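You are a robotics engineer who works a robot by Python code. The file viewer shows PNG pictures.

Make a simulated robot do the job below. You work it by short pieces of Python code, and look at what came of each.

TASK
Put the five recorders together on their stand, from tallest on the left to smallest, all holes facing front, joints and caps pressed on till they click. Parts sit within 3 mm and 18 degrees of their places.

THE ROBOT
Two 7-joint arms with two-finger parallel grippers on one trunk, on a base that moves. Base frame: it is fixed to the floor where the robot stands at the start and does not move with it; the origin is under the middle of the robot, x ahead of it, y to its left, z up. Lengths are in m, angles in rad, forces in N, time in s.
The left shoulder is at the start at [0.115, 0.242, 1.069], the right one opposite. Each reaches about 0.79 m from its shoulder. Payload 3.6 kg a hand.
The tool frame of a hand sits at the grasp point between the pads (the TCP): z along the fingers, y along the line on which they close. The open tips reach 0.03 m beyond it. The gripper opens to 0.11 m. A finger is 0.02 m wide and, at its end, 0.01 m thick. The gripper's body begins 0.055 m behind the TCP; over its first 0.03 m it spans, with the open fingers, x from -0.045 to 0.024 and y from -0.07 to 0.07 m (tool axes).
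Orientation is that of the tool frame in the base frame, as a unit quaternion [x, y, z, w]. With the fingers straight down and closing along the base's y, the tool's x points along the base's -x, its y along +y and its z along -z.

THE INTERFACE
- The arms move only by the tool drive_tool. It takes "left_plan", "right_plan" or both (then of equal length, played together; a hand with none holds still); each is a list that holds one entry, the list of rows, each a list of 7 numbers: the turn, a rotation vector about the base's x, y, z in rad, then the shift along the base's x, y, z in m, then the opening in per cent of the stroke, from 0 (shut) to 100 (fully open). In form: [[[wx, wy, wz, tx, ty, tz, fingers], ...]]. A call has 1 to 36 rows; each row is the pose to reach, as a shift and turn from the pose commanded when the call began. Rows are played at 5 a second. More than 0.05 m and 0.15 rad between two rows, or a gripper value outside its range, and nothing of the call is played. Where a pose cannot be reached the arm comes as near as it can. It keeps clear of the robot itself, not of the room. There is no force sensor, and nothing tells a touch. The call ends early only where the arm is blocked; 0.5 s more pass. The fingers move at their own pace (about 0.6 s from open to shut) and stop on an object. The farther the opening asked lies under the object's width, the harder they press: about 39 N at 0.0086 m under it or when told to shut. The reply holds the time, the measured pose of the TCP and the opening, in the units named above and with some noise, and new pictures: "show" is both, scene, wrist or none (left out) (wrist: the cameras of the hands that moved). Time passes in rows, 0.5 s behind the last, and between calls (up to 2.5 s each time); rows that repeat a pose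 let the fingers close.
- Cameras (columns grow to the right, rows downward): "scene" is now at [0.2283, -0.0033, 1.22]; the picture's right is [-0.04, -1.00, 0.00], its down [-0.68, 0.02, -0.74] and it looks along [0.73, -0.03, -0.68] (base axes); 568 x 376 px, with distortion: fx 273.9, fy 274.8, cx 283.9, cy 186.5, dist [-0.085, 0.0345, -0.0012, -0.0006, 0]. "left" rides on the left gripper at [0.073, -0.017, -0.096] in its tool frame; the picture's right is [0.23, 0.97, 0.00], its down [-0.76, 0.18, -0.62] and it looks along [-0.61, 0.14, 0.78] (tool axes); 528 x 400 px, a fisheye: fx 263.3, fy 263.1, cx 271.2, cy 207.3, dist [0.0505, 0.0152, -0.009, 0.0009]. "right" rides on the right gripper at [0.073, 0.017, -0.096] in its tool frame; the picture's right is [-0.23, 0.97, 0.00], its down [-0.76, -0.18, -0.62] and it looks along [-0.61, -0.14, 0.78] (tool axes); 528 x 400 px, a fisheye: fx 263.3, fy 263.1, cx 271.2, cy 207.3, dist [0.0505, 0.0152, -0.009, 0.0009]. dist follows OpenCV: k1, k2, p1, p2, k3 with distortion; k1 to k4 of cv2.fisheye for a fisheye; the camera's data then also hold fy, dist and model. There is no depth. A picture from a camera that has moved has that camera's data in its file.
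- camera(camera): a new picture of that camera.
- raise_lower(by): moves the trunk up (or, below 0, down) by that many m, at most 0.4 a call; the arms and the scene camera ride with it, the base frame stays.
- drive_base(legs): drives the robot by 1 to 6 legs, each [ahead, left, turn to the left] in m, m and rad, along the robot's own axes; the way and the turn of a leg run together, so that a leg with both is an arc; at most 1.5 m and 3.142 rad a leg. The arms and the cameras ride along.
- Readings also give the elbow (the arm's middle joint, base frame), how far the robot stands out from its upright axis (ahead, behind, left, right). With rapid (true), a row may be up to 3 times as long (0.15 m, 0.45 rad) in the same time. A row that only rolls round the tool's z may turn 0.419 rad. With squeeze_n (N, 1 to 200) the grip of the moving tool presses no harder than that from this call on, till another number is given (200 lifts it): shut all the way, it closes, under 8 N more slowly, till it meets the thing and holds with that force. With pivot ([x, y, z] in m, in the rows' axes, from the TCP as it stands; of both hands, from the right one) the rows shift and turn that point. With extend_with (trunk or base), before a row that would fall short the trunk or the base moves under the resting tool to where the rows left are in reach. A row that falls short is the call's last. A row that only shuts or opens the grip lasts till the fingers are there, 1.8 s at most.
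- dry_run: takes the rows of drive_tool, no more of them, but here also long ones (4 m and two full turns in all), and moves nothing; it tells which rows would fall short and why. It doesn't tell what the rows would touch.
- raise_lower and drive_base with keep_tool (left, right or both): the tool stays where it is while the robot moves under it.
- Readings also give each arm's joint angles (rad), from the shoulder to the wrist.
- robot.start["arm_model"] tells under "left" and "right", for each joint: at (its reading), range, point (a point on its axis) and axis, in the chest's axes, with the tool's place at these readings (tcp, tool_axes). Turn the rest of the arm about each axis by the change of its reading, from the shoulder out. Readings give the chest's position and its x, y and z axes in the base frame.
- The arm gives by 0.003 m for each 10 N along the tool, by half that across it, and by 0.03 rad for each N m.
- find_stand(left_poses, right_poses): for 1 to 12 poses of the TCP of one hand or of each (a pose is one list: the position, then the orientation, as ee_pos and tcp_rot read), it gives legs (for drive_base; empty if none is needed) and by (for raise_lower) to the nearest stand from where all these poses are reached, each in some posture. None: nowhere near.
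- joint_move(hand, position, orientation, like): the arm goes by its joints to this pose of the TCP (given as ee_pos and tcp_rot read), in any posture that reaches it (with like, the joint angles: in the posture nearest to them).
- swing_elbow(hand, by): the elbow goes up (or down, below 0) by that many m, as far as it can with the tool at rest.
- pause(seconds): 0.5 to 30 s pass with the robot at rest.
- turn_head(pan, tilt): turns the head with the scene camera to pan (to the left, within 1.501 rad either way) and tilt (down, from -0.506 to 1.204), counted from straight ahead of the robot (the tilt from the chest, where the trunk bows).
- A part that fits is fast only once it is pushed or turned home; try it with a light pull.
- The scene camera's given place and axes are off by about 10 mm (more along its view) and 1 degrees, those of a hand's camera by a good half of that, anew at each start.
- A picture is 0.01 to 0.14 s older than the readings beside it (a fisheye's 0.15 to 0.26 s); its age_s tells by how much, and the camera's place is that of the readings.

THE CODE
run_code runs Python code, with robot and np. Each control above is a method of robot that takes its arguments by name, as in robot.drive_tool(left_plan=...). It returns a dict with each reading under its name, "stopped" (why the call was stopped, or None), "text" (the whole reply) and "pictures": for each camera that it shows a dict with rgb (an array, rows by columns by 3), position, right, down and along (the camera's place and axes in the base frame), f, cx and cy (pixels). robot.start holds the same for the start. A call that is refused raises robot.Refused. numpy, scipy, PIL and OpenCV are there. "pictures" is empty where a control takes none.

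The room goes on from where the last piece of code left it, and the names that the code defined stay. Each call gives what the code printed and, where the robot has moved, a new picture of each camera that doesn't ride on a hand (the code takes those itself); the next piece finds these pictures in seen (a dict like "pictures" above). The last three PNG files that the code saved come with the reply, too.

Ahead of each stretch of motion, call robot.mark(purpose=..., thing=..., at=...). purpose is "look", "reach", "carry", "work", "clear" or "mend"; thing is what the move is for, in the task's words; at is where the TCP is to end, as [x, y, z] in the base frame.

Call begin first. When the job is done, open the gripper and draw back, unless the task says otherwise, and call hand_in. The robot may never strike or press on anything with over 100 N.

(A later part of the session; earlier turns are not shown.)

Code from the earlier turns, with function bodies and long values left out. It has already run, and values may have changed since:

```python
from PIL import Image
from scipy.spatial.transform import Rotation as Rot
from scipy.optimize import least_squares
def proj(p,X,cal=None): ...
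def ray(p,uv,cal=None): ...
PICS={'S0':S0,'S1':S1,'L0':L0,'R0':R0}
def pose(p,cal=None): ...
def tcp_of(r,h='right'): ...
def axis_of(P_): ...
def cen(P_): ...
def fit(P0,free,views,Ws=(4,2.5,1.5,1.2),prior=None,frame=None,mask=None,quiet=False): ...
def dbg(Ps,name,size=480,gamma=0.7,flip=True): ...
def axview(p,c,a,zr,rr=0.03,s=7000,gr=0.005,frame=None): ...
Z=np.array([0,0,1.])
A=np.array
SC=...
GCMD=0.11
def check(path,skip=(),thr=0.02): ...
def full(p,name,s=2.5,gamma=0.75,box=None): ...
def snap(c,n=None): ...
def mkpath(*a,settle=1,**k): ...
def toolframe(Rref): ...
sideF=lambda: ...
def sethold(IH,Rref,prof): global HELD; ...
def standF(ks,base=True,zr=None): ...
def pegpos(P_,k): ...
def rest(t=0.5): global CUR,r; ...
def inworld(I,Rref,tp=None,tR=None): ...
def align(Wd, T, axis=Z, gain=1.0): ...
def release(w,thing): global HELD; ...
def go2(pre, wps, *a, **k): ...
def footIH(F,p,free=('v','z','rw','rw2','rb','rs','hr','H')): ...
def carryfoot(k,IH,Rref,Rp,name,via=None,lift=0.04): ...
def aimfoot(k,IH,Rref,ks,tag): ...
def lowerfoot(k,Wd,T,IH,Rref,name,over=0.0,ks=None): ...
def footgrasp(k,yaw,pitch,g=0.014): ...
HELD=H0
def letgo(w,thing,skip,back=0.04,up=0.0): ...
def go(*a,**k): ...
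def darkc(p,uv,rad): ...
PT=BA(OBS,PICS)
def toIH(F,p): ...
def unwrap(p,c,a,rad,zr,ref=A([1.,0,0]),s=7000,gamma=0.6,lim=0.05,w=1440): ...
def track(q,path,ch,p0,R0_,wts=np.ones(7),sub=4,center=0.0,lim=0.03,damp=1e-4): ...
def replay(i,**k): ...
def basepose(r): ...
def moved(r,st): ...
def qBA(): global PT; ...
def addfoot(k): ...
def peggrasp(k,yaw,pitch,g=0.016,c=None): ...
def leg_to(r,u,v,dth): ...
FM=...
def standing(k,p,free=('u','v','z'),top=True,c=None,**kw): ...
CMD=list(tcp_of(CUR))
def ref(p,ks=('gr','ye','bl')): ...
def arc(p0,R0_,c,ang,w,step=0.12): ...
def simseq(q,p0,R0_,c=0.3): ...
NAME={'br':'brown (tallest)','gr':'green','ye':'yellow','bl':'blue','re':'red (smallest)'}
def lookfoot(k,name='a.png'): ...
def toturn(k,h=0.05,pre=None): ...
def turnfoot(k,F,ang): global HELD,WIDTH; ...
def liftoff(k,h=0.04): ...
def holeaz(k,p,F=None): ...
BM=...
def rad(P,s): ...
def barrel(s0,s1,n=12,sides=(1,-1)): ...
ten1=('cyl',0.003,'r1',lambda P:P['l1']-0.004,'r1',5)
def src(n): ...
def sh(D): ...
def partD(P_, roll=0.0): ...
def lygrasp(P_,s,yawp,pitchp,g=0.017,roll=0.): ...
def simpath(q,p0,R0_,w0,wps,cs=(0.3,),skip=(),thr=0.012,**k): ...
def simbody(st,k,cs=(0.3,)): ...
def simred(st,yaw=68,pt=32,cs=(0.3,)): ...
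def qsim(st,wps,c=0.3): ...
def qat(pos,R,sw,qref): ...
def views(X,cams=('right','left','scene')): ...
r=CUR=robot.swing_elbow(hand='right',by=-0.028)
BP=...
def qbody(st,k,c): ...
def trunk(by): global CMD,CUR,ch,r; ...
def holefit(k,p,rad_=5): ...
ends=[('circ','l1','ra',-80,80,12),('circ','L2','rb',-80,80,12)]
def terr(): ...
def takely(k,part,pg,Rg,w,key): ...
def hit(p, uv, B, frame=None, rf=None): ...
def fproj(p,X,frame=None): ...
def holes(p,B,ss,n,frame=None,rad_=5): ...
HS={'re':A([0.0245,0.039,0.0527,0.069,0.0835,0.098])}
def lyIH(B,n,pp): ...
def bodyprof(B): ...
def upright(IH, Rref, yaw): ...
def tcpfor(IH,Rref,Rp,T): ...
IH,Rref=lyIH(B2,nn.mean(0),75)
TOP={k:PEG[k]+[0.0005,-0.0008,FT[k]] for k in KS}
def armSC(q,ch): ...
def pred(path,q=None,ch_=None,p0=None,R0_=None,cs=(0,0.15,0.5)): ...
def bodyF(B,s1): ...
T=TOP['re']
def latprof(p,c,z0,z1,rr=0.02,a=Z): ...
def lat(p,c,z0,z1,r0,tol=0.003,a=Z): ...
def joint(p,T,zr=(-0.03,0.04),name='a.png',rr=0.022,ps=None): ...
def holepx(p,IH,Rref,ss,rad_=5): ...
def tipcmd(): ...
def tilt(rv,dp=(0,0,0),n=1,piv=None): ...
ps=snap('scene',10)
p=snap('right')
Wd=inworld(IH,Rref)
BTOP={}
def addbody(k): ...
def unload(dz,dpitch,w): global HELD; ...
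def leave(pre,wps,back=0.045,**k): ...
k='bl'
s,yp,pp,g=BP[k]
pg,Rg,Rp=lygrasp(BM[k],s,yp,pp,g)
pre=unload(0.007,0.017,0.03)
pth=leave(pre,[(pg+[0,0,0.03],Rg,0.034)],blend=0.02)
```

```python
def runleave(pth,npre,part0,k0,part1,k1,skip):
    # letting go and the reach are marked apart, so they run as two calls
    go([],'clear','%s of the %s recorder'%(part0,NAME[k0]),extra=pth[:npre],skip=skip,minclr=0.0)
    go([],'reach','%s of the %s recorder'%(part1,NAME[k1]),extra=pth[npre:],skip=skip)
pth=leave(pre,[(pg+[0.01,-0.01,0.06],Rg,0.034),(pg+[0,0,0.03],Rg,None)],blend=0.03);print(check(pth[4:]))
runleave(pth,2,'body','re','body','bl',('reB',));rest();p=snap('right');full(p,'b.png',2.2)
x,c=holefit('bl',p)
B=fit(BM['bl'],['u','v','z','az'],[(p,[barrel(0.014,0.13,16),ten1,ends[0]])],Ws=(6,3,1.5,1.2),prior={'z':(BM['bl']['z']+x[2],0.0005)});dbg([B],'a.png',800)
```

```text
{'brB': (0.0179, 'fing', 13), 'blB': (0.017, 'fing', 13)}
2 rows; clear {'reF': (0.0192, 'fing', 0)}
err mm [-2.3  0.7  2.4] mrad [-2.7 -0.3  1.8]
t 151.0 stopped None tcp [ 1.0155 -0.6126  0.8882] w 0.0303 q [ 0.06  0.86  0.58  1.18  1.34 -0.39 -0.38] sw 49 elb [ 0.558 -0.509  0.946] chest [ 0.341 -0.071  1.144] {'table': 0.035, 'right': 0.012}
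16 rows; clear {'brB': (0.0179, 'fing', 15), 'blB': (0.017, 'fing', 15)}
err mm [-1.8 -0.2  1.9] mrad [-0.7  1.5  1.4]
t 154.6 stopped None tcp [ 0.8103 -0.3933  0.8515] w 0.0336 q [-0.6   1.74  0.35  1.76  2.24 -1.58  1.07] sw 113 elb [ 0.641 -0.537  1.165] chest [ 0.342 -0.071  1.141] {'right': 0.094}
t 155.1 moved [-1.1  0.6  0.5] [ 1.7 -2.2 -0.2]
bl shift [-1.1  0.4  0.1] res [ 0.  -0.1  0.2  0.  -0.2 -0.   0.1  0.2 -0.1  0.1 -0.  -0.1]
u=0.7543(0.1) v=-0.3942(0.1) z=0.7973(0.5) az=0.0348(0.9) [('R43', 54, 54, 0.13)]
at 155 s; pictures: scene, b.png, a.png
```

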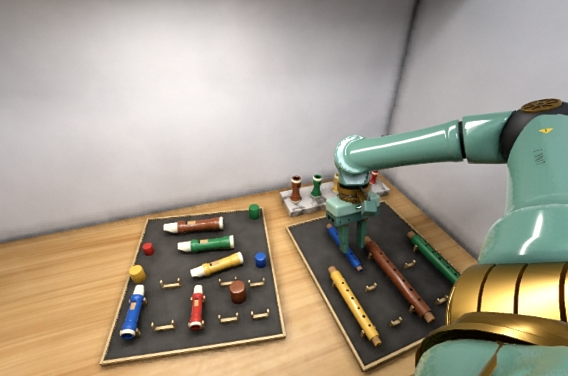

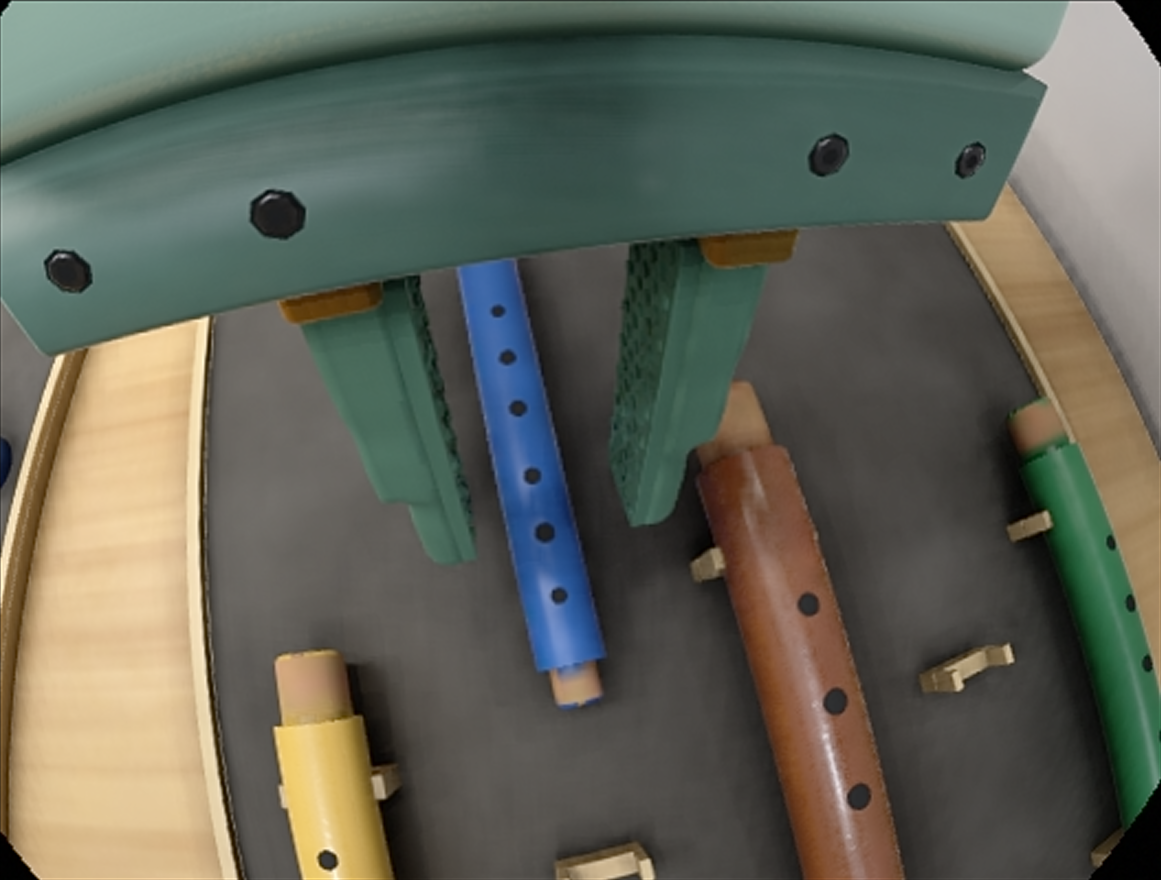

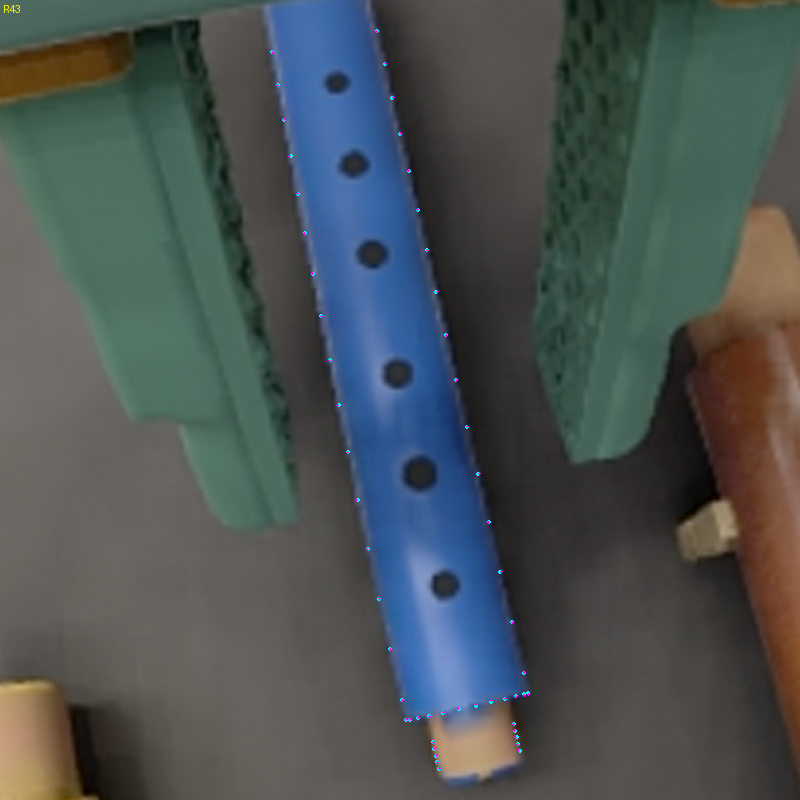

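```python
def sholes(k,B): 
    X=A([PT['h%s%d'%(k,i)] for i in range(6)]);return np.sort((X-cen(B))@axis_of(B))
def inhand(k,p,B,s,pp):
    # edges, with the depth scaled by the known spacing of the holes
    F=[barrel(B['l1']+0.002,s-0.013,10),barrel(s+0.015,s+0.05,8,(1,)),ten1,ends[0]];z=B['z']
    for it in range(3):
        B2=fit(dict(B,z=z),['u','v','az','ra','rb'],[(p,F)],Ws=(5,3,1.5,1.2),prior={'rb':(B['rb'],0.0002)},quiet=True)
        ss=HS[k][HS[k]<s+0.06];s2,nn=holes(p,B2,ss,Z);sc=np.polyfit(ss,s2,1)[0];h=pose(p)[0][2]-z-rad(B,s);z+=h*(1-1/sc)
    print('z',round(z,4),'model',round(B['z'],4),'ra',round(B2['ra'],4),'holes',np.round((s2-ss)*1000,1))
    B2=fit(dict(B2,z=0.5*(z+B['z'])),['u','v','az','ra','rb'],[(p,F)],Ws=(2,1.2),prior={'rb':(B['rb'],0.0002)});s2,nn=holes(p,B2,ss,Z);dbg([B2],'a.png',700)
    tp,tR=tcp_of(CUR);print('axis in tool',tR.inv().apply(cen(B2)+s*axis_of(B2)-tp));return lyIH(B2,nn.mean(0),pp)
for k in ('bl','ye','gr','br'): HS[k]=sholes(k,BM[k])
k='bl';BM[k]=B;s,yp,pp,g=BP[k];pg,Rg,Rp=lygrasp(BM[k],s,yp,pp,g)
takely(k,'body',pg,Rg,0.008,'blB');rest();p=snap('right');PG=p
IH,Rref=inhand(k,p,BM[k],s,pp);sethold(IH,Rref,bodyprof(IH));SC.pop(k+'B',None)
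TOP['bl']=A([1.0428,-0.5467,0.8527])
def plancarry(k,IH,Rref,T,yaw=0,lift=0.05,gap=0.008,via=()):
    Rp=upright(IH,Rref,yaw);hov=tcpfor(IH,Rref,Rp,T+[0,0,gap])
    wps=[(CMD[0]+[0,0,lift],CMD[1],None)]+list(via)+[(hov+[-0.05,0.0,0.012],Rp,None),(hov,Rp,None,0.025)]
    pred(mkpath(CMD[0],CMD[1],GCMD,wps,settle=0,blend=0.025));go(wps,dry=True,settle=0,blend=0.025);return wps
wps=plancarry(k,IH,Rref,TOP[k]-terr()*[1,1,0.7])
```

```text
5 rows; clear {'brB': (0.0121, 'fing', 3)}
err mm [-1.3 -1.4  2.3] mrad [-0.9 -0.4 -1.3]
t 156.6 stopped None tcp [ 0.8119 -0.3941  0.8199] w 0.0177 q [-0.76  1.82  0.37  1.71  2.22 -1.4   0.97] sw 120 elb [ 0.656 -0.521  1.165] chest [ 0.342 -0.071  1.141] {'table': 0.069}
at [ 0.0016 -0.0018 -0.0001]
t 157.1 moved [0. 0. 0.] [0. 0. 0.]
z 0.795 model 0.7973 ra 0.0092 holes [0.8 0.8 0.7 0.9 0.7]
u=0.7546(0.0) v=-0.3965(0.0) az=0.0391(1.5) ra=0.0091(0.0) rb=0.0101(0.2) [('R44', 50, 50, 0.1)]
axis in tool [ 0.001  -0.0002  0.0248]
IH [ 0.0237 -0.0005 -0.0574] 0.00039895803502966015 0.005652427585881934 holes at 179.4
  c 0 [ 0.09  0.78  0.62  1.44  1.1  -0.58 -0.1 ] sw 42 maxerr 0.0000 minmarg 0.46 q6 [-1.83 -0.58] {}
  c 0.15 [ 0.13  0.74  0.65  1.44  1.11 -0.64 -0.15] sw 37 maxerr 0.0000 minmarg 0.47 q6 [-1.9  -0.64] {'table': 0.041}
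  c 0.5 [ 1.61  1.63 -2.    1.44 -0.8  -0.42  2.78] sw 118 maxerr 0.0000 minmarg 0.22 q6 [-1.62 -0.36] {'right': 0.042}
17 rows; clear {'tray': (0.0123, 'held', 0), 'brB': (0.0133, 'held', 5), 'blF': (0.0018, 'held', 16)}
every row is in reach
at 157 s; pictures: scene, a.png
```

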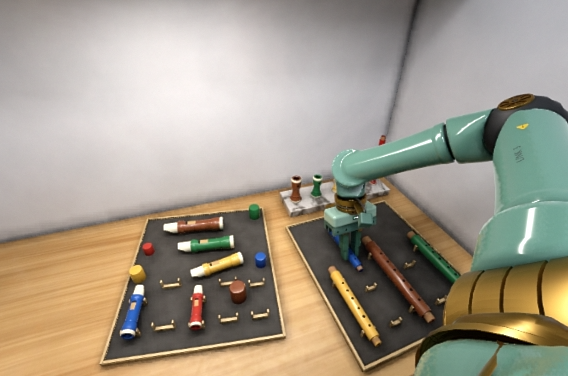

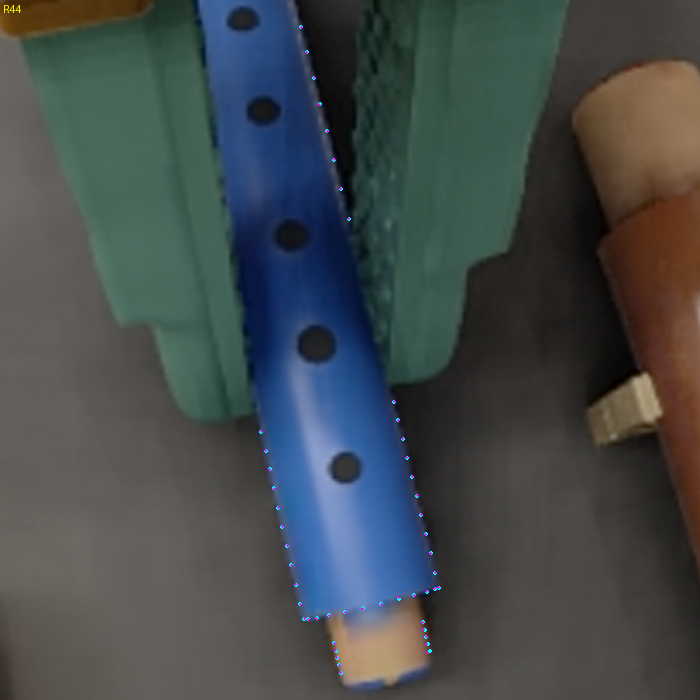

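```python
IH['u']+=0.0007
def aim(k,IH,Rref,T,ro,zr_o,zr_i,ri,ups,dns):
    # ro/zr_o: radius and heights (about T) of the standing part; ri/zr_i: of the held part (heights from its origin)
    rest();p=snap('right');ps=snap('scene',10);Wd=inworld(IH,Rref);dz=Wd['z']-T[2];print('held at',np.round(cen(Wd)-T,4),round(Wd['tu'],4),round(Wd['tv'],4))
    a=lat(p,T,zr_o[0],zr_o[1],ro,0.0035);b=lat(p,T,dz+zr_i[0],dz+zr_i[1],ri,0.0035);print('hand: stand',np.round(A(a[:2])*1000,2),'held',np.round(A(b[:2])*1000,2))
    U=A([lat(ps,T,dz+z0,dz+z1,r0,0.004)[:2] for z0,z1,r0 in ups]);D=A([lat(ps,T,z0,z1,r0,0.004)[:2] for z0,z1,r0 in dns]);es=lat(ps,T,*dns[0],0.004)[2]
    print('scene: held',np.round(U*1000,2).tolist(),'stand',np.round(D*1000,2).tolist())
    x=np.linalg.solve(A([a[2][:2],es[:2]]),[a[0]-b[0],np.median(D[:,0])-np.median(U[:,0])]);print('shift by pictures',np.round(x*1000,2),'by readings',np.round((T-cen(Wd))[:2]*1000,2))
    Image.fromarray(np.hstack([np.array(axview(p,T,Z,(-0.03,0.04),rr=0.025,s=14280))[:999],np.array(axview(ps,T,Z,(-0.06,0.14),rr=0.03,s=5000,gr=0.01))[:999]])).save('a.png');full(p,'b.png',1.8)
    return p,ps,x,Wd
def aimbody(k):
    s_=FM[k]['s'];B=IH;s=BP[k][0]
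    return aim(k,IH,Rref,TOP[k],FM[k]['rs'],(-0.021*s_,-0.012*s_),(B['l1']+0.002,B['l1']+0.012),B['ra'],[(s+a,s+a+0.018,rad(B,s+a)) for a in (0.018,0.036,0.054)],[(-0.047*s_,-0.033*s_,FM[k]['rw2']),(-0.06*s_,-0.047*s_,FM[k]['rw']),(-0.075*s_,-0.068*s_,FM[k]['rb'])])
wps=plancarry(k,IH,Rref,TOP[k]+[0.001,0,-0.001],gap=0.009)
go(wps,'carry','body of the blue recorder',settle=0,blend=0.025);p,ps,x,Wd=aimbody(k)
```

```text
c 0 [ 0.1   0.77  0.63  1.44  1.1  -0.6  -0.11] sw 41 maxerr 0.0000 minmarg 0.46 q6 [-1.83 -0.6 ] {}
  c 0.15 [ 0.14  0.73  0.66  1.44  1.11 -0.65 -0.15] sw 37 maxerr 0.0000 minmarg 0.47 q6 [-1.91 -0.65] {'table': 0.041}
  c 0.5 [ 1.67  1.63 -2.06  1.44 -0.81 -0.41  2.76] sw 117 maxerr 0.0000 minmarg 0.24 q6 [-1.63 -0.36] {'right': 0.042}
17 rows; clear {'tray': (0.0123, 'held', 0), 'brB': (0.0136, 'held', 5), 'blF': (0.0035, 'held', 16)}
every row is in reach
17 rows; clear {'tray': (0.0123, 'held', 0), 'brB': (0.0136, 'held', 5), 'blF': (0.0035, 'held', 16)}
err mm [-0.9  0.6  2.8] mrad [-4.9  2.1  1.5]
t 161.0 stopped None tcp [ 1.0185 -0.5459  0.9208] w 0.0177 q [ 0.09  0.78  0.62  1.44  1.09 -0.59 -0.09] sw 42 elb [ 0.55  -0.496  0.925] chest [ 0.342 -0.071  1.14 ] {'table': 0.063, 'right': 0.073}
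t 161.5 moved [-0.1 -0.1 -0.1] [ 0.2 -1.3  3. ]
held at [-0.0001  0.0004  0.0106] 0.0008 0.0048
hand: stand [ 0.31 10.64] held [-0.54  9.05]
scene: held [[-0.58, 9.08], [-0.82, 9.18], [-1.01, 9.53]] stand [[0.02, 7.11], [-0.25, 8.19], [-0.5, 13.26]]
shift by pictures [ 0.23 -0.87] by readings [ 0.08 -0.4 ]
at 161 s; pictures: scene, a.png, b.png
```

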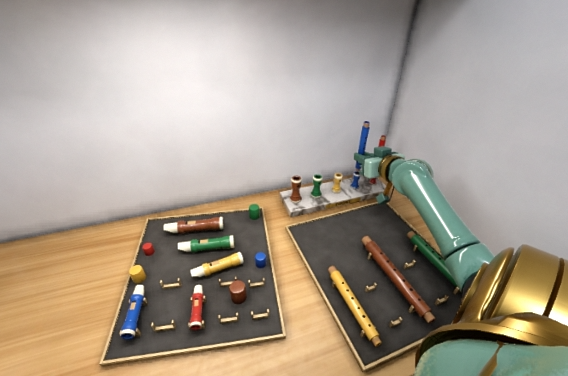

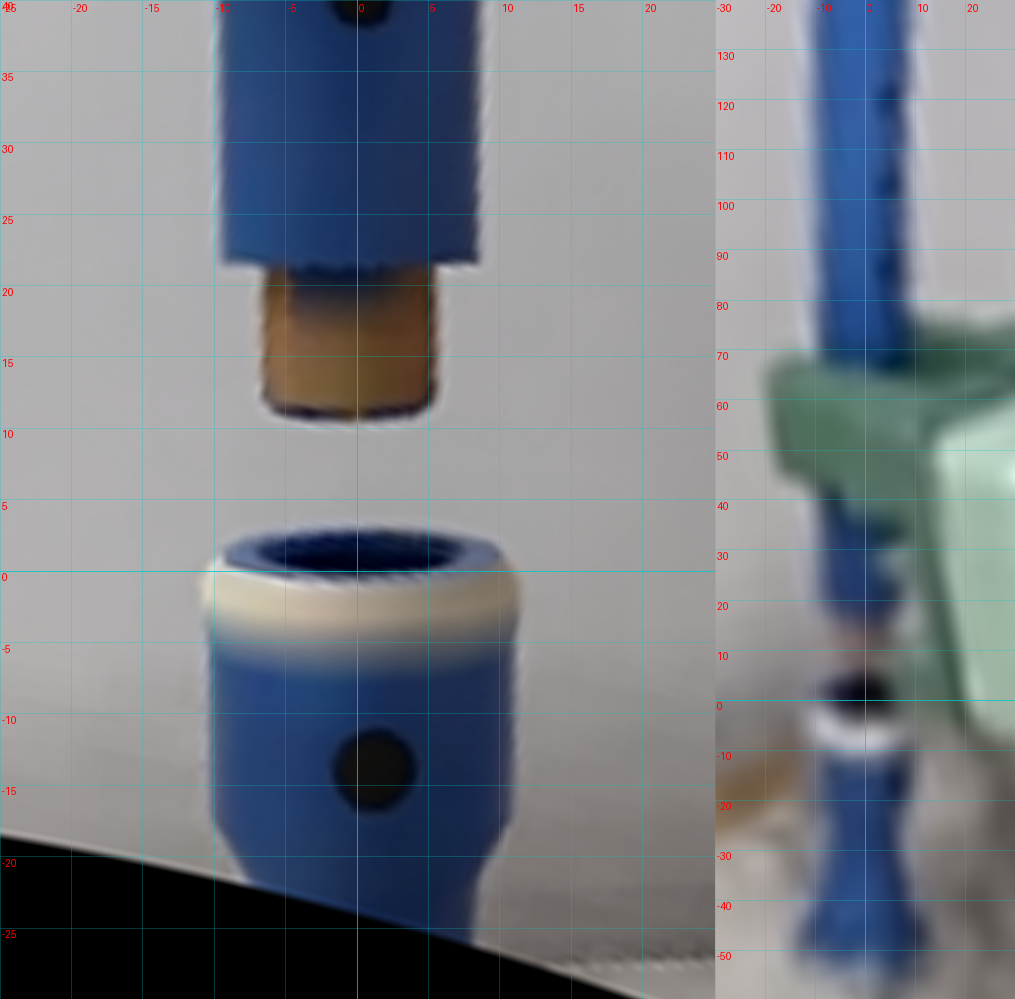

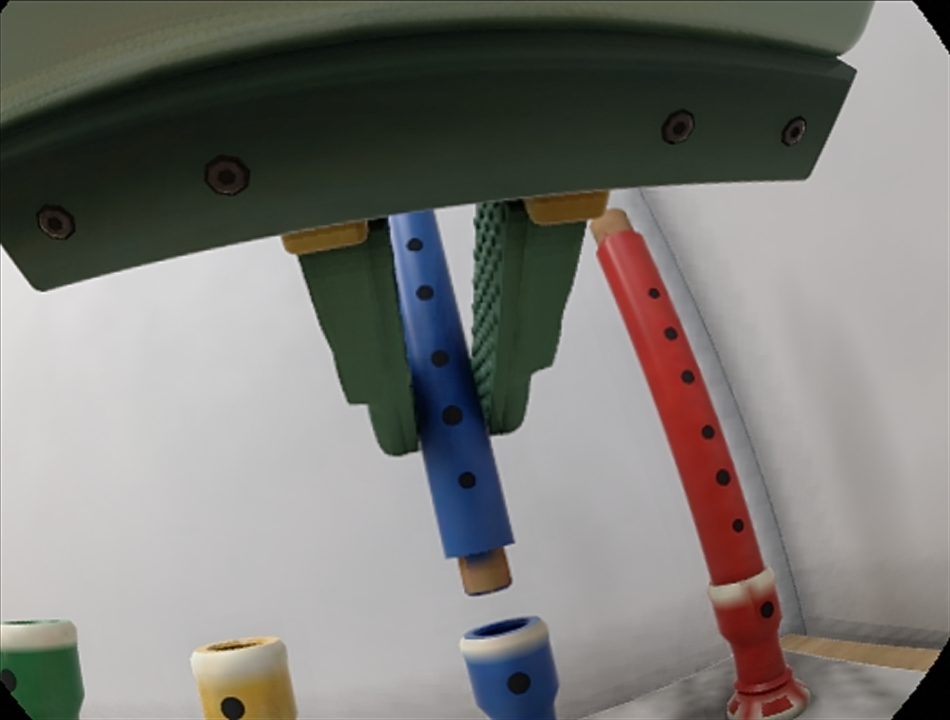

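```python
def start(k,part,x,gap,dep,rv=(0,0,0),pitch=0.006,skip=()):
    piv=tipcmd();rows=[];x=A([x[0],x[1],0]);rv=A(rv,float)
    for z,f,pt in [(0.35*gap,0.7,0),(0.7*gap,1,0),(gap-0.0005,1,0),(gap+dep*0.45,1,0.45),(gap+dep,1,1)]:
        D=Rot.from_rotvec(rv*f+A([0,pitch*pt,0]));rows.append((piv+x*f-[0,0,z]+D.apply(CMD[0]-piv),D*CMD[1],GCMD))
    e=terr();go([],'carry','%s of the %s recorder'%(part,NAME[k]),extra=rows,skip=skip,minclr=0);rest();print('give',np.round((terr()-e)*1000,1));return snap('right')
def press(k,what,dz,pitch,skip=(),dxy=(0,0),roll=0):
    go([],'work','%s of the %s recorder'%(what,NAME[k]),extra=tilt([roll,pitch,0],(dxy[0],dxy[1],-dz),max(1,int(np.ceil(dz/0.0025)))),skip=skip,minclr=0);rest();Wd=inworld(IH,Rref);print('give',np.round((terr()-E0)*1000,1),'tilt',round(Wd['tu'],4),round(Wd['tv'],4));return snap('right')
E0=terr();p=start(k,'body',(0.0002,-0.0009),0.0096,0.005,rv=(0.003,0,0),skip=('blF',));joint(p,TOP[k])
```

```text
5 rows; clear {}
err mm [-0.7  1.1  5.2] mrad [-1.2 -7.7  2. ]
t 162.6 stopped None tcp [ 1.0192 -0.5465  0.9088] w 0.0177 q [ 0.08  0.78  0.6   1.41  1.13 -0.54 -0.14] sw 43 elb [ 0.551 -0.494  0.926] chest [ 0.342 -0.071  1.141] {'table': 0.054, 'right': 0.071}
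t 163.1 moved [-0.2 -0.  -0.5] [ 1.6 -0.2  1.2]
give [0.1 0.5 2.1]
at 163 s; pictures: scene, a.png
```

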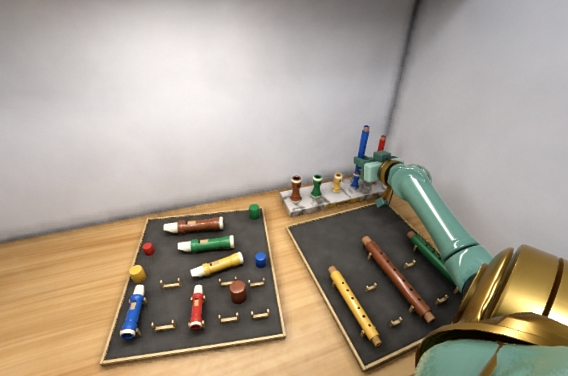

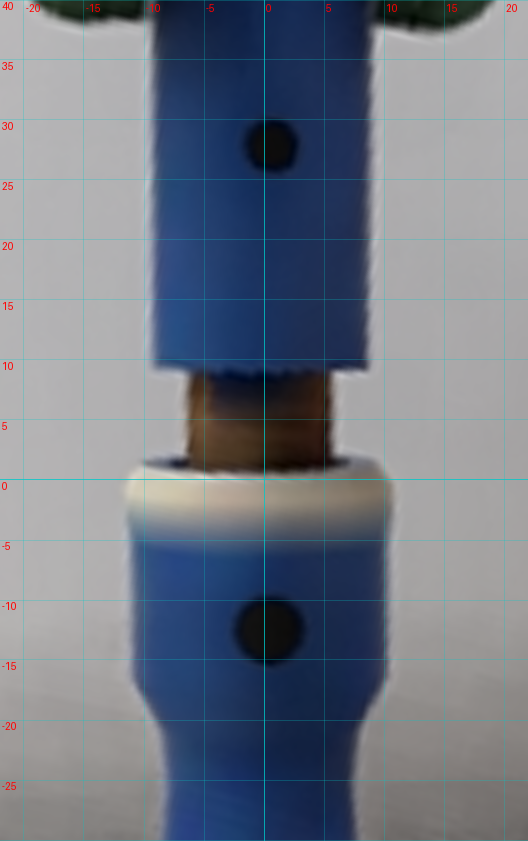

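```python
p=press(k,'joint of body and foot',0.011,0.010,skip=('blF',));joint(p,TOP[k])
```

```text
5 rows; clear {}
err mm [-1.3  0.1  8.1] mrad [ -0.8 -14.9   1.9]
t 164.6 stopped None tcp [ 1.0192 -0.5474  0.9009] w 0.0177 q [ 0.08  0.78  0.58  1.39  1.14 -0.51 -0.17] sw 44 elb [ 0.553 -0.494  0.925] chest [ 0.341 -0.07   1.142] {'table': 0.048, 'right': 0.071}
t 165.1 moved [-0.1  0.1  0. ] [-1.2  0.2  1.6]
give [-0.4 -0.3  5.4] tilt 0.0012 -0.001
at 165 s; pictures: scene, a.png
```

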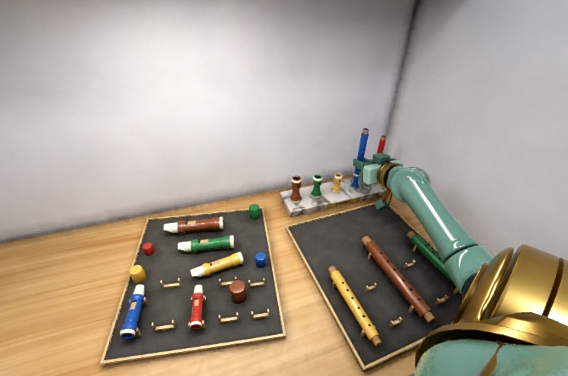

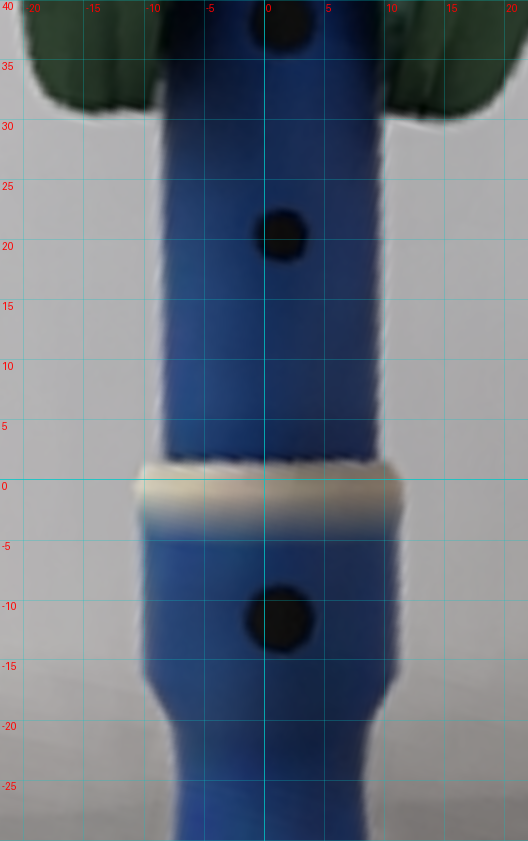

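```python
def holegap(p,k,T,z1,r1,z2,r2):
    o=[]
    for z,rr in ((z1,r1),(z2,r2)):
        X=T+[-rr,0,z];uv=darkc(p,proj(p,X)[0],8);o_,dv=ray(p,uv);o.append((o_+dv[0]*(X[0]-o_[0])/dv[0][0])[2])
    return round((o[0]-o[1])*1000,2)
g0=holegap(p,k,TOP[k],0.019,0.009,-0.011,0.0105)
p=press(k,'joint of body and foot',0.003,0.005,skip=('blF',));joint(p,TOP[k]);print(g0,holegap(p,k,TOP[k],0.019,0.009,-0.011,0.0105))
```

```text
2 rows; clear {}
err mm [-1.6  0.1 10.8] mrad [ -1.8 -18.2   3.7]
t 165.7 stopped None tcp [ 1.0192 -0.5474  0.9007] w 0.0177 q [ 0.08  0.78  0.58  1.38  1.14 -0.51 -0.17] sw 44 elb [ 0.553 -0.495  0.926] chest [ 0.34  -0.07   1.142] {'table': 0.049, 'right': 0.071}
t 166.2 moved [ 0.1 -0.1  0. ] [0. 0. 0.]
give [-0.5 -0.5  8.1] tilt 0.0028 -0.0012
29.47 29.29
at 166 s; pictures: scene, a.png
```

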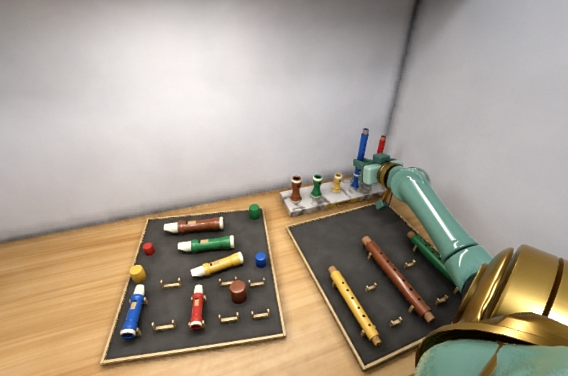

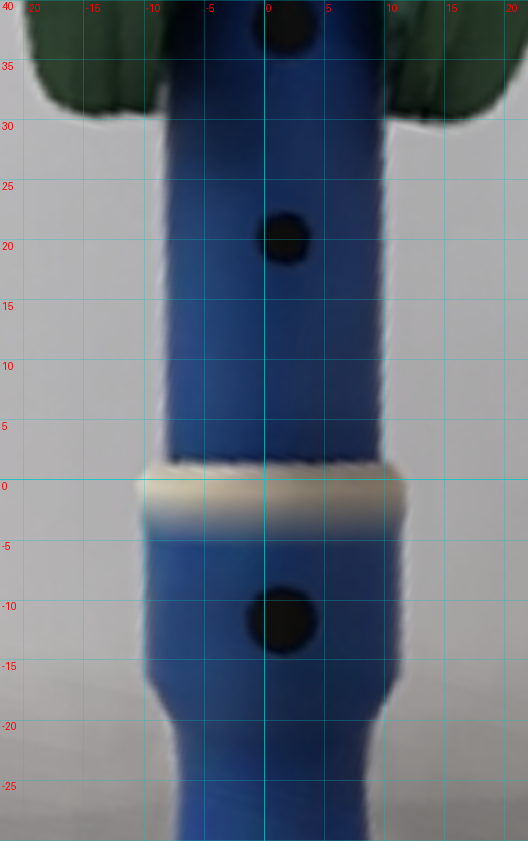

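```python
TOP['bl']=A([1.0430,-0.5472,0.8538]);addbody('bl')
k='gr';BP['gr']=(0.06,0,70,0.019);s,yp,pp,g=BP[k];pg,Rg,Rp=lygrasp(BM[k],s,yp,pp,g)
pre=unload(0.0075,0.019,0.032)
pth=leave(pre,[(pg+[0.02,0,0.06],Rg,0.04),(pg+[0,0,0.032],Rg,None)],blend=0.03);pred(pth);go([],extra=pth,dry=True,skip=('blB',));print(check(pth[4:]))
```

```text
c 0 [-1.07  1.01  1.15  1.82  2.25 -2.28  0.96] sw 89 maxerr 0.0000 minmarg 0.04 q6 [-2.32 -0.54] {'right': 0.037}
  c 0.15 [-1.06  1.01  1.14  1.82  2.25 -2.3   0.97] sw 88 maxerr 0.0000 minmarg 0.04 q6 [-2.32 -0.53] {'right': 0.037}
  c 0.5 [-0.98  0.99  1.12  1.82  2.27 -2.38  1.02] sw 85 maxerr 0.0000 minmarg 0.13 q6 [-2.41 -0.5 ] {'right': 0.039}
19 rows; clear {'grB': (0.0146, 'fing', 18)}
every row is in reach
{'grB': (0.0146, 'fing', 14)}
at 166 s; pictures: scene
```

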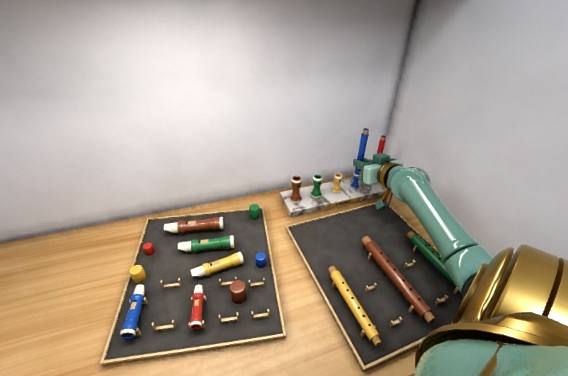

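```python
def lookbody(k):
    rest();p=snap('right');full(p,'b.png',2.0);B=BM[k];ss=HS[k][:4];x=np.zeros(3)
    X=A(sorted([PT['h%s%d'%(k,i)] for i in range(6)],key=lambda X:X[0]))[:4];uv=proj(p,X);c=A([darkc(p,u,6) for u in uv])
    s_=least_squares(lambda x:np.r_[(proj(p,X+x)-c).ravel(),x[2]/0.01],np.zeros(3),x_scale=0.001,loss='soft_l1',f_scale=0.3);x=s_.x;print('shift',np.round(x*1000,1),np.round(s_.fun,1))
    B=fit(dict(B,u=B['u']+x[0],v=B['v']+x[1]),['u','v','z','az'],[(p,[barrel(B['l1']+0.003,0.12,16),ten1,ends[0]])],Ws=(4,3,1.5,1.2),prior={'z':(B['z']+x[2],0.0005)});dbg([B],'a.png',700);return B
runleave(pth,2,'body','bl','body','gr',('blB',));B=lookbody(k)
```

```text
2 rows; clear {}
err mm [-2.4 -1.1  4.9] mrad [-0.6 -2.2  4.9]
t 166.8 stopped None tcp [ 1.0174 -0.5487  0.9019] w 0.0322 q [ 0.07  0.78  0.59  1.4   1.14 -0.52 -0.17] sw 44 elb [ 0.548 -0.495  0.927] chest [ 0.341 -0.071  1.14 ] {'table': 0.047, 'right': 0.07}
17 rows; clear {'grB': (0.0146, 'fing', 16)}
err mm [-0.5 -1.   2.8] mrad [-1.2 -1.1  2.6]
t 171.2 stopped None tcp [ 0.6711 -0.5768  0.8588] w 0.0395 q [-0.94  0.98  1.08  1.82  2.24 -2.38  1.02] sw 84 elb [ 0.449 -0.589  1.06 ] chest [ 0.341 -0.072  1.141] {'right': 0.043}
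t 171.7 moved [-0.  -0.1  0. ] [0. 0. 0.]
shift [-0.4 -1.8 -0.9] [-0.  -0.2  0.   0.2  0.1 -0.  -0.2 -0.  -0.1]
u=0.6036(0.1) v=-0.5788(0.1) z=0.8088(0.5) az=0.0325(0.9) [('R49', 54, 54, 0.11)]
at 172 s; pictures: scene, b.png, a.png
```

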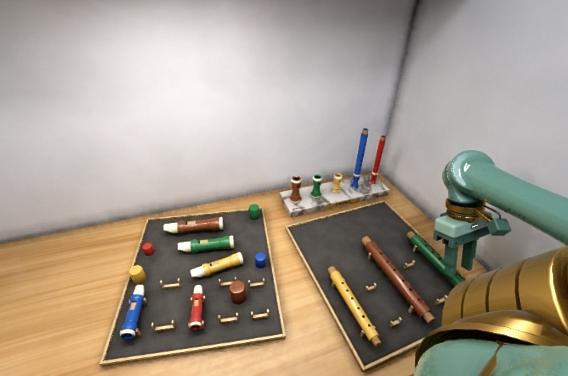

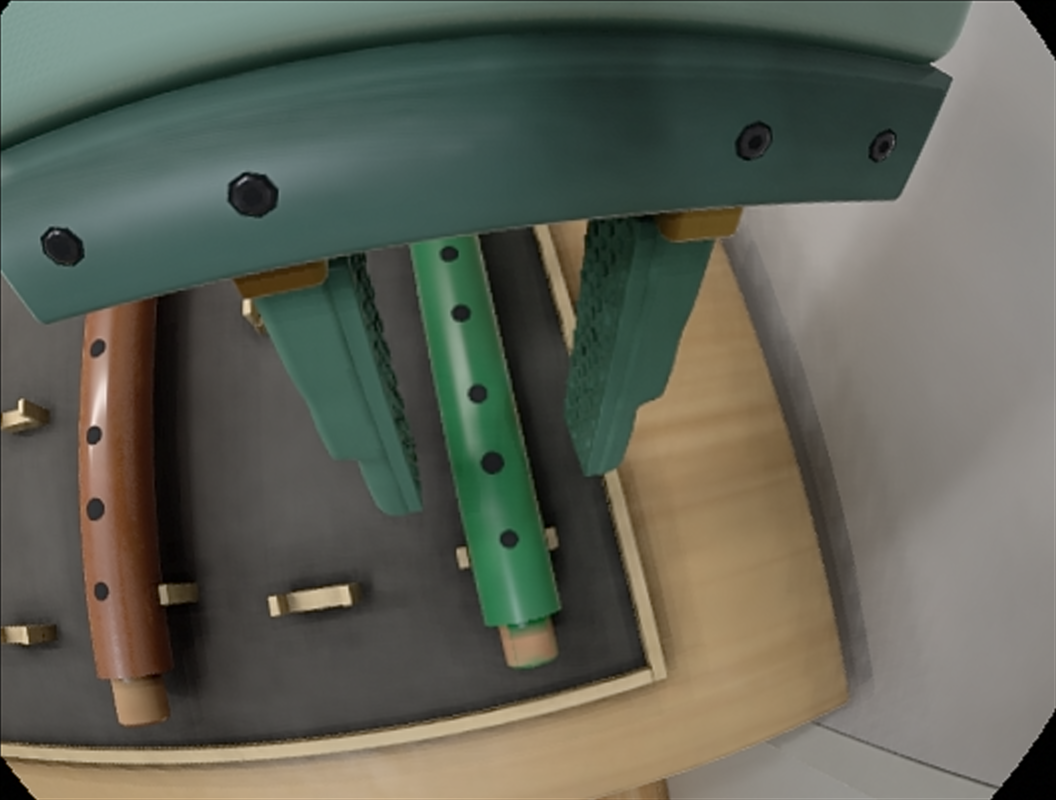

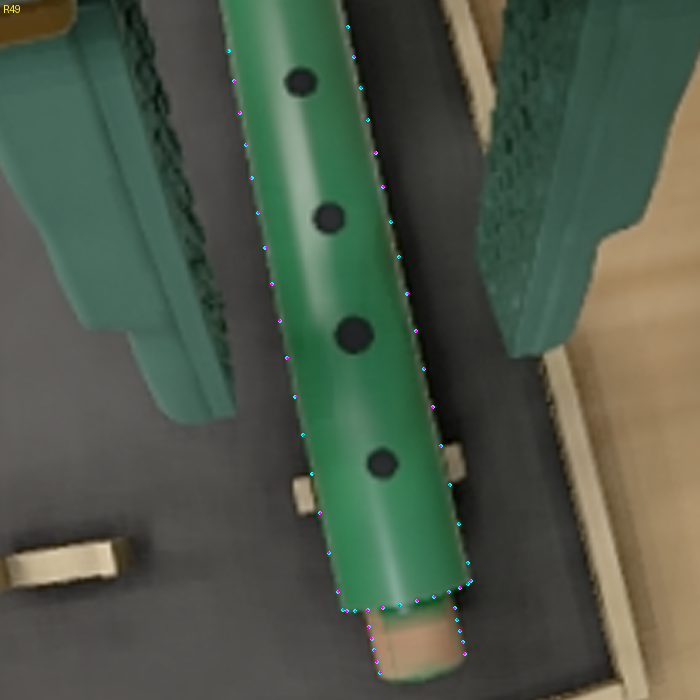

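```python
def refit(k,p,B,z): return fit(dict(B,z=z),['u','v','az','ra','rb'],[(p,[barrel(B['l1']+0.003,0.12,16),ten1,ends[0]])],Ws=(3,1.5,1.2),prior={'rb':(B['rb'],0.0003)})
BM[k]=refit(k,PICS['R49'],B,0.8061);pg,Rg,Rp=lygrasp(BM[k],s,yp,pp,g)
takely(k,'body',pg,Rg,0.012,k+'B');rest();p=snap('right');PG=p
IH,Rref=inhand(k,p,BM[k],s,pp);sethold(IH,Rref,bodyprof(IH));SC.pop(k+'B',None)
TOP['gr']=A([1.0418,-0.4112,0.8693])
wps=plancarry(k,IH,Rref,TOP[k]+[0.001,0,-0.002],gap=0.011)
```

```text
u=0.6032(0.1) v=-0.5790(0.1) az=0.0327(1.1) ra=0.0112(0.1) rb=0.0127(0.2) [('R49', 54, 54, 0.13)]
5 rows; clear {}
err mm [-2.2  1.1  2. ] mrad [-3.1  3.8  3.8]
t 173.2 stopped None tcp [ 0.6681 -0.5746  0.8228] w 0.0213 q [-0.81  0.94  0.93  1.78  2.12 -2.34  0.95] sw 81 elb [ 0.444 -0.579  1.033] chest [ 0.341 -0.072  1.142] {'table': 0.065, 'right': 0.043}
at [-0.0017  0.0021 -0.0007]
t 173.7 moved [0. 0. 0.] [0. 0. 0.]
z 0.8048 model 0.8061 ra 0.0113 holes [1.6 1.7 2.  1.5]
u=0.6023(0.0) v=-0.5772(0.1) az=0.0323(1.5) ra=0.0112(0.0) rb=0.0126(0.2) [('R50', 50, 50, 0.16)]
axis in tool [-0.0007 -0.0003  0.0187]
IH [ 0.018  -0.0001 -0.0657] -0.0038978352194350163 -0.0041862327867640955 holes at 180.1
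  c 0 [ 0.28  0.63  0.43  1.76  0.65 -1.    0.47] sw 32 maxerr 0.0000 minmarg 0.22 q6 [-2.4 -1. ] {'right': 0.046, 'table': 0.027, 'brB': 0.02}
  c 0.15 [ 0.25  0.68  0.4   1.76  0.64 -0.98  0.53] sw 36 maxerr 0.0000 minmarg 0.21 q6 [-2.39 -0.98] {'right': 0.045, 'table': 0.032, 'brB': 0.026}
  c 0.5 [ 0.23  0.73  0.37  1.76  0.63 -0.96  0.6 ] sw 40 maxerr 0.0000 minmarg 0.19 q6 [-2.37 -0.96] {'right': 0.044, 'table': 0.037, 'brB': 0.034}
17 rows; clear {'tray': (0.0177, 'fing', 0), 'grF': (0.0036, 'held', 16)}
every row is in reach
at 174 s; pictures: scene, a.png
```

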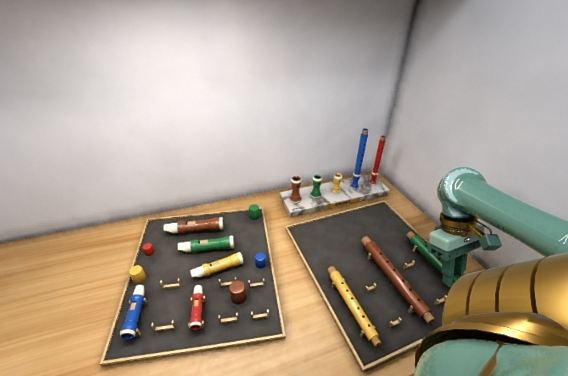

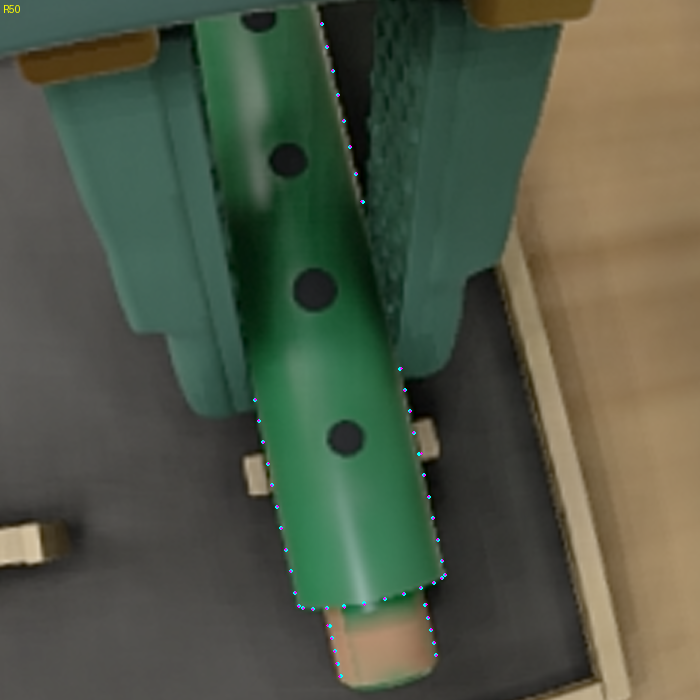

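```python
IH['u']+=0.0004
go(wps,'carry','body of the green recorder',settle=0,blend=0.025);p,ps,x,Wd=aimbody(k)
print(np.round(holepx(p,IH,Rref,HS[k][:3])-holepx(PG,IH,Rref,HS[k][:3]),2).T)
I=fit(IH,['v','z','tv','ra'],[(p,bodyF(IH,s-0.013)+[barrel(s+0.015,s+0.045,8,(1,))])],frame=toolframe(Rref));W_=inworld(I,Rref);print(W_['tu'],W_['tv'])
```

```text
17 rows; clear {'tray': (0.0177, 'fing', 0), 'grF': (0.0036, 'held', 16)}
err mm [-1.2  0.9  1.5] mrad [-1.7  1.2  4.7]
t 178.3 stopped None tcp [ 1.0239 -0.4099  0.9456] w 0.0213 q [ 0.27  0.65  0.41  1.76  0.65 -0.99  0.49] sw 33 elb [ 0.579 -0.445  0.901] chest [ 0.341 -0.071  1.141] {'table': 0.037}
t 178.8 moved [-0.4 -1.1  0.1] [-1.6  0.2 -1.1]
held at [-0.0003 -0.0004  0.0106] 0.0014 0.0034
hand: stand [-0.3  12.94] held [ 0.54 11.13]
scene: held [[0.38, 11.37], [0.36, 11.32], [0.18, 11.53]] stand [[-0.39, 8.99], [-1.04, 10.49], [-0.65, 15.82]]
shift by pictures [0.68 0.78] by readings [0.28 0.36]
[[-0.26  0.02  0.03]
 [ 0.07 -0.14 -0.1 ]]
v=-0.0005(0.1) z=-0.0657(0.1) tv=0.0045(1.2) ra=0.0110(0.0) [('R51', 50, 50, 0.13)]
0.0014054512318285378 0.01201647377179844
at 179 s; pictures: scene, a.png, b.png
```

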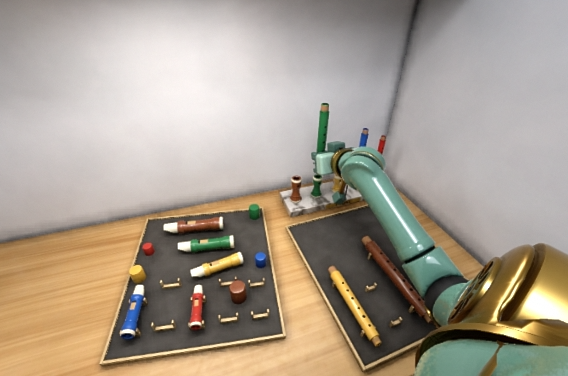

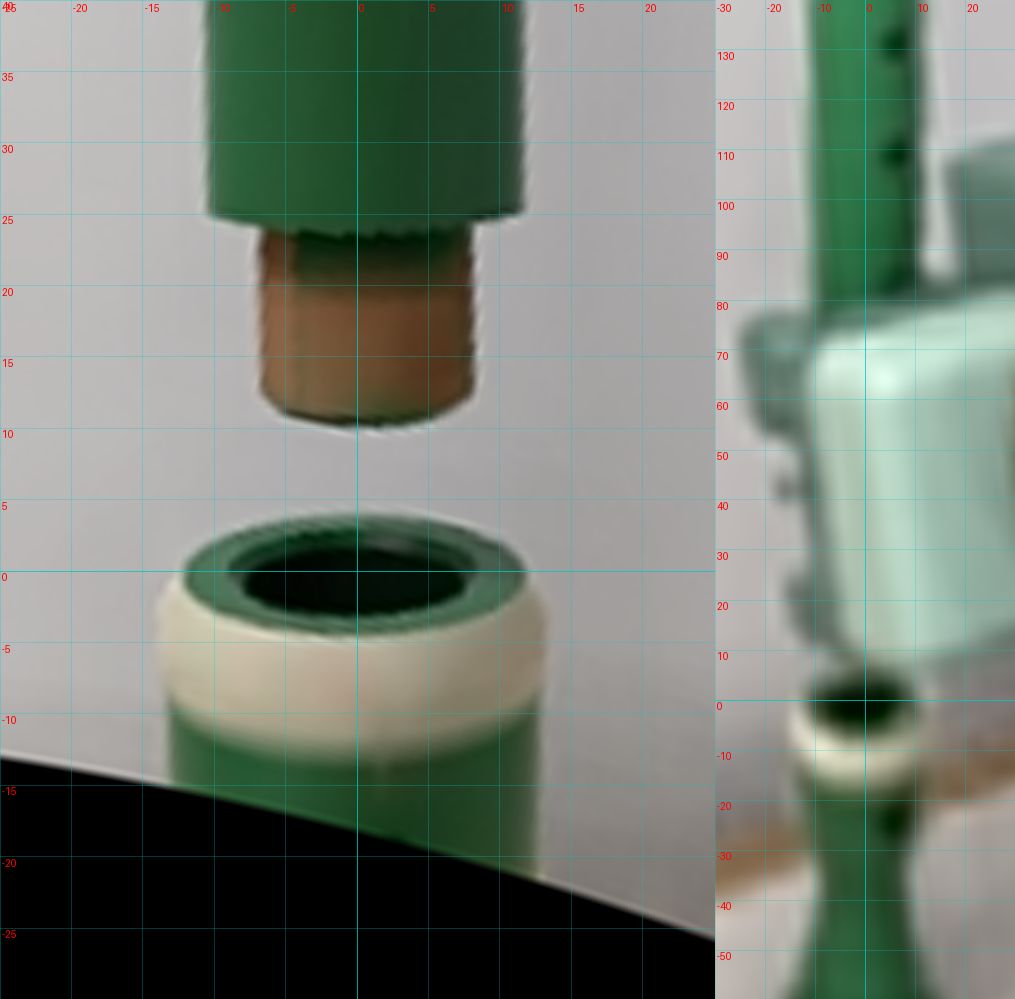

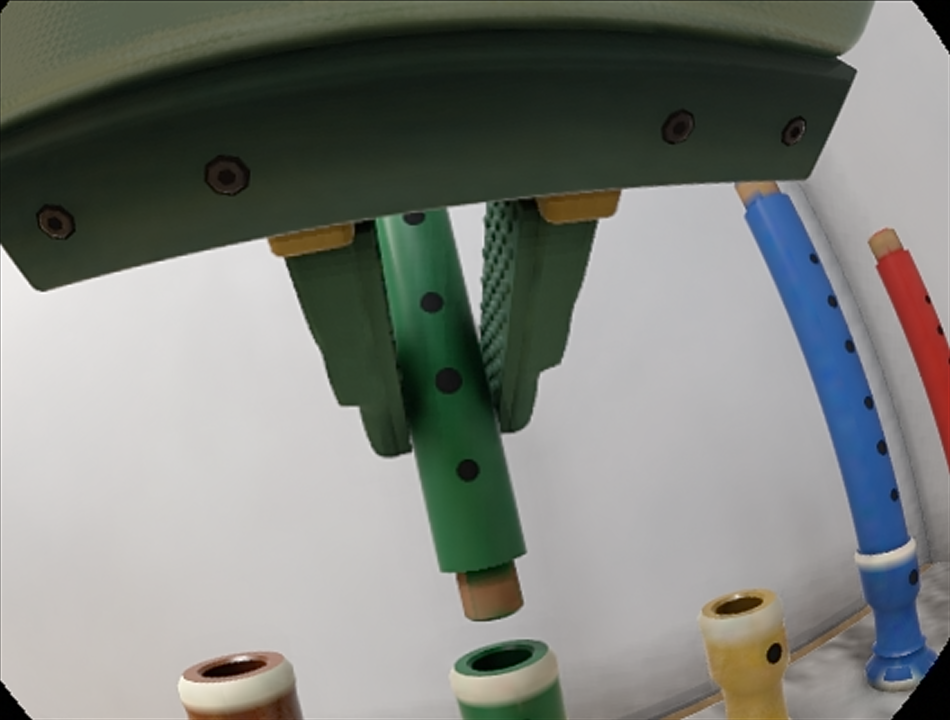

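```python
TOP['ye']=A([1.0423,-0.4791,0.8603]);TOP['br']=A([1.0413,-0.3433,0.8783])
def rowdepth(p,items):
    # items: (point, z0,z1,r): the shift of the row that explains the sideways offsets
    L=[lat(p,T_,z0,z1,r0,0.0035) for T_,z0,z1,r0 in items];x=np.linalg.lstsq(A([l[2][:2] for l in L]),A([l[0] for l in L]),rcond=None)[0]
    print('row',[np.round(A(l[:2])*1000,2).tolist() for l in L],'shift',np.round(x*1000,2));return x
ring=lambda k:(TOP[k],-0.007*FM[k]['s'],-0.003*FM[k]['s'],FM[k]['rs']+0.0005)
rowdepth(p,[ring(k) for k in ('br','gr','ye','bl')]);rowdepth(PICS['R45'],[ring(k) for k in ('ye','bl','re')]);rowdepth(PICS['R37'],[ring(k) for k in ('bl','re')]);
```

```text
row [[0.28, 15.09], [0.17, 12.99], [-0.15, 11.12], [-0.11, 11.06]] shift [ 0.34 -0.16]
row [[0.76, 12.44], [-0.29, 11.17], [0.39, 9.79]] shift [ 0.4  -0.32]
row [[-0.59, 11.36], [0.56, 9.91]] shift [-2.22 -0.18]
at 179 s; pictures: none, as the robot has not moved
```

```python
IH=dict(I,ra=IH['ra']);IH.pop('_dbg');E0=terr();p=start(k,'body',(0.0008,0.0008),0.0116,0.0055,rv=(0.009,0,0),skip=('grF',));joint(p,TOP[k])
```

```text
5 rows; clear {}
err mm [-1.4  0.3  2.8] mrad [-1.4 -3.3 -1.3]
t 180.0 stopped None tcp [ 1.0248 -0.4103  0.9299] w 0.0213 q [ 0.26  0.64  0.4   1.73  0.64 -0.95  0.48] sw 33 elb [ 0.578 -0.444  0.895] chest [ 0.341 -0.071  1.141] {'table': 0.034}
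t 180.5 moved [-0.1  0.1 -0.1] [0. 0. 0.]
give [0.1 0.7 1.1]
at 181 s; pictures: scene, a.png
```

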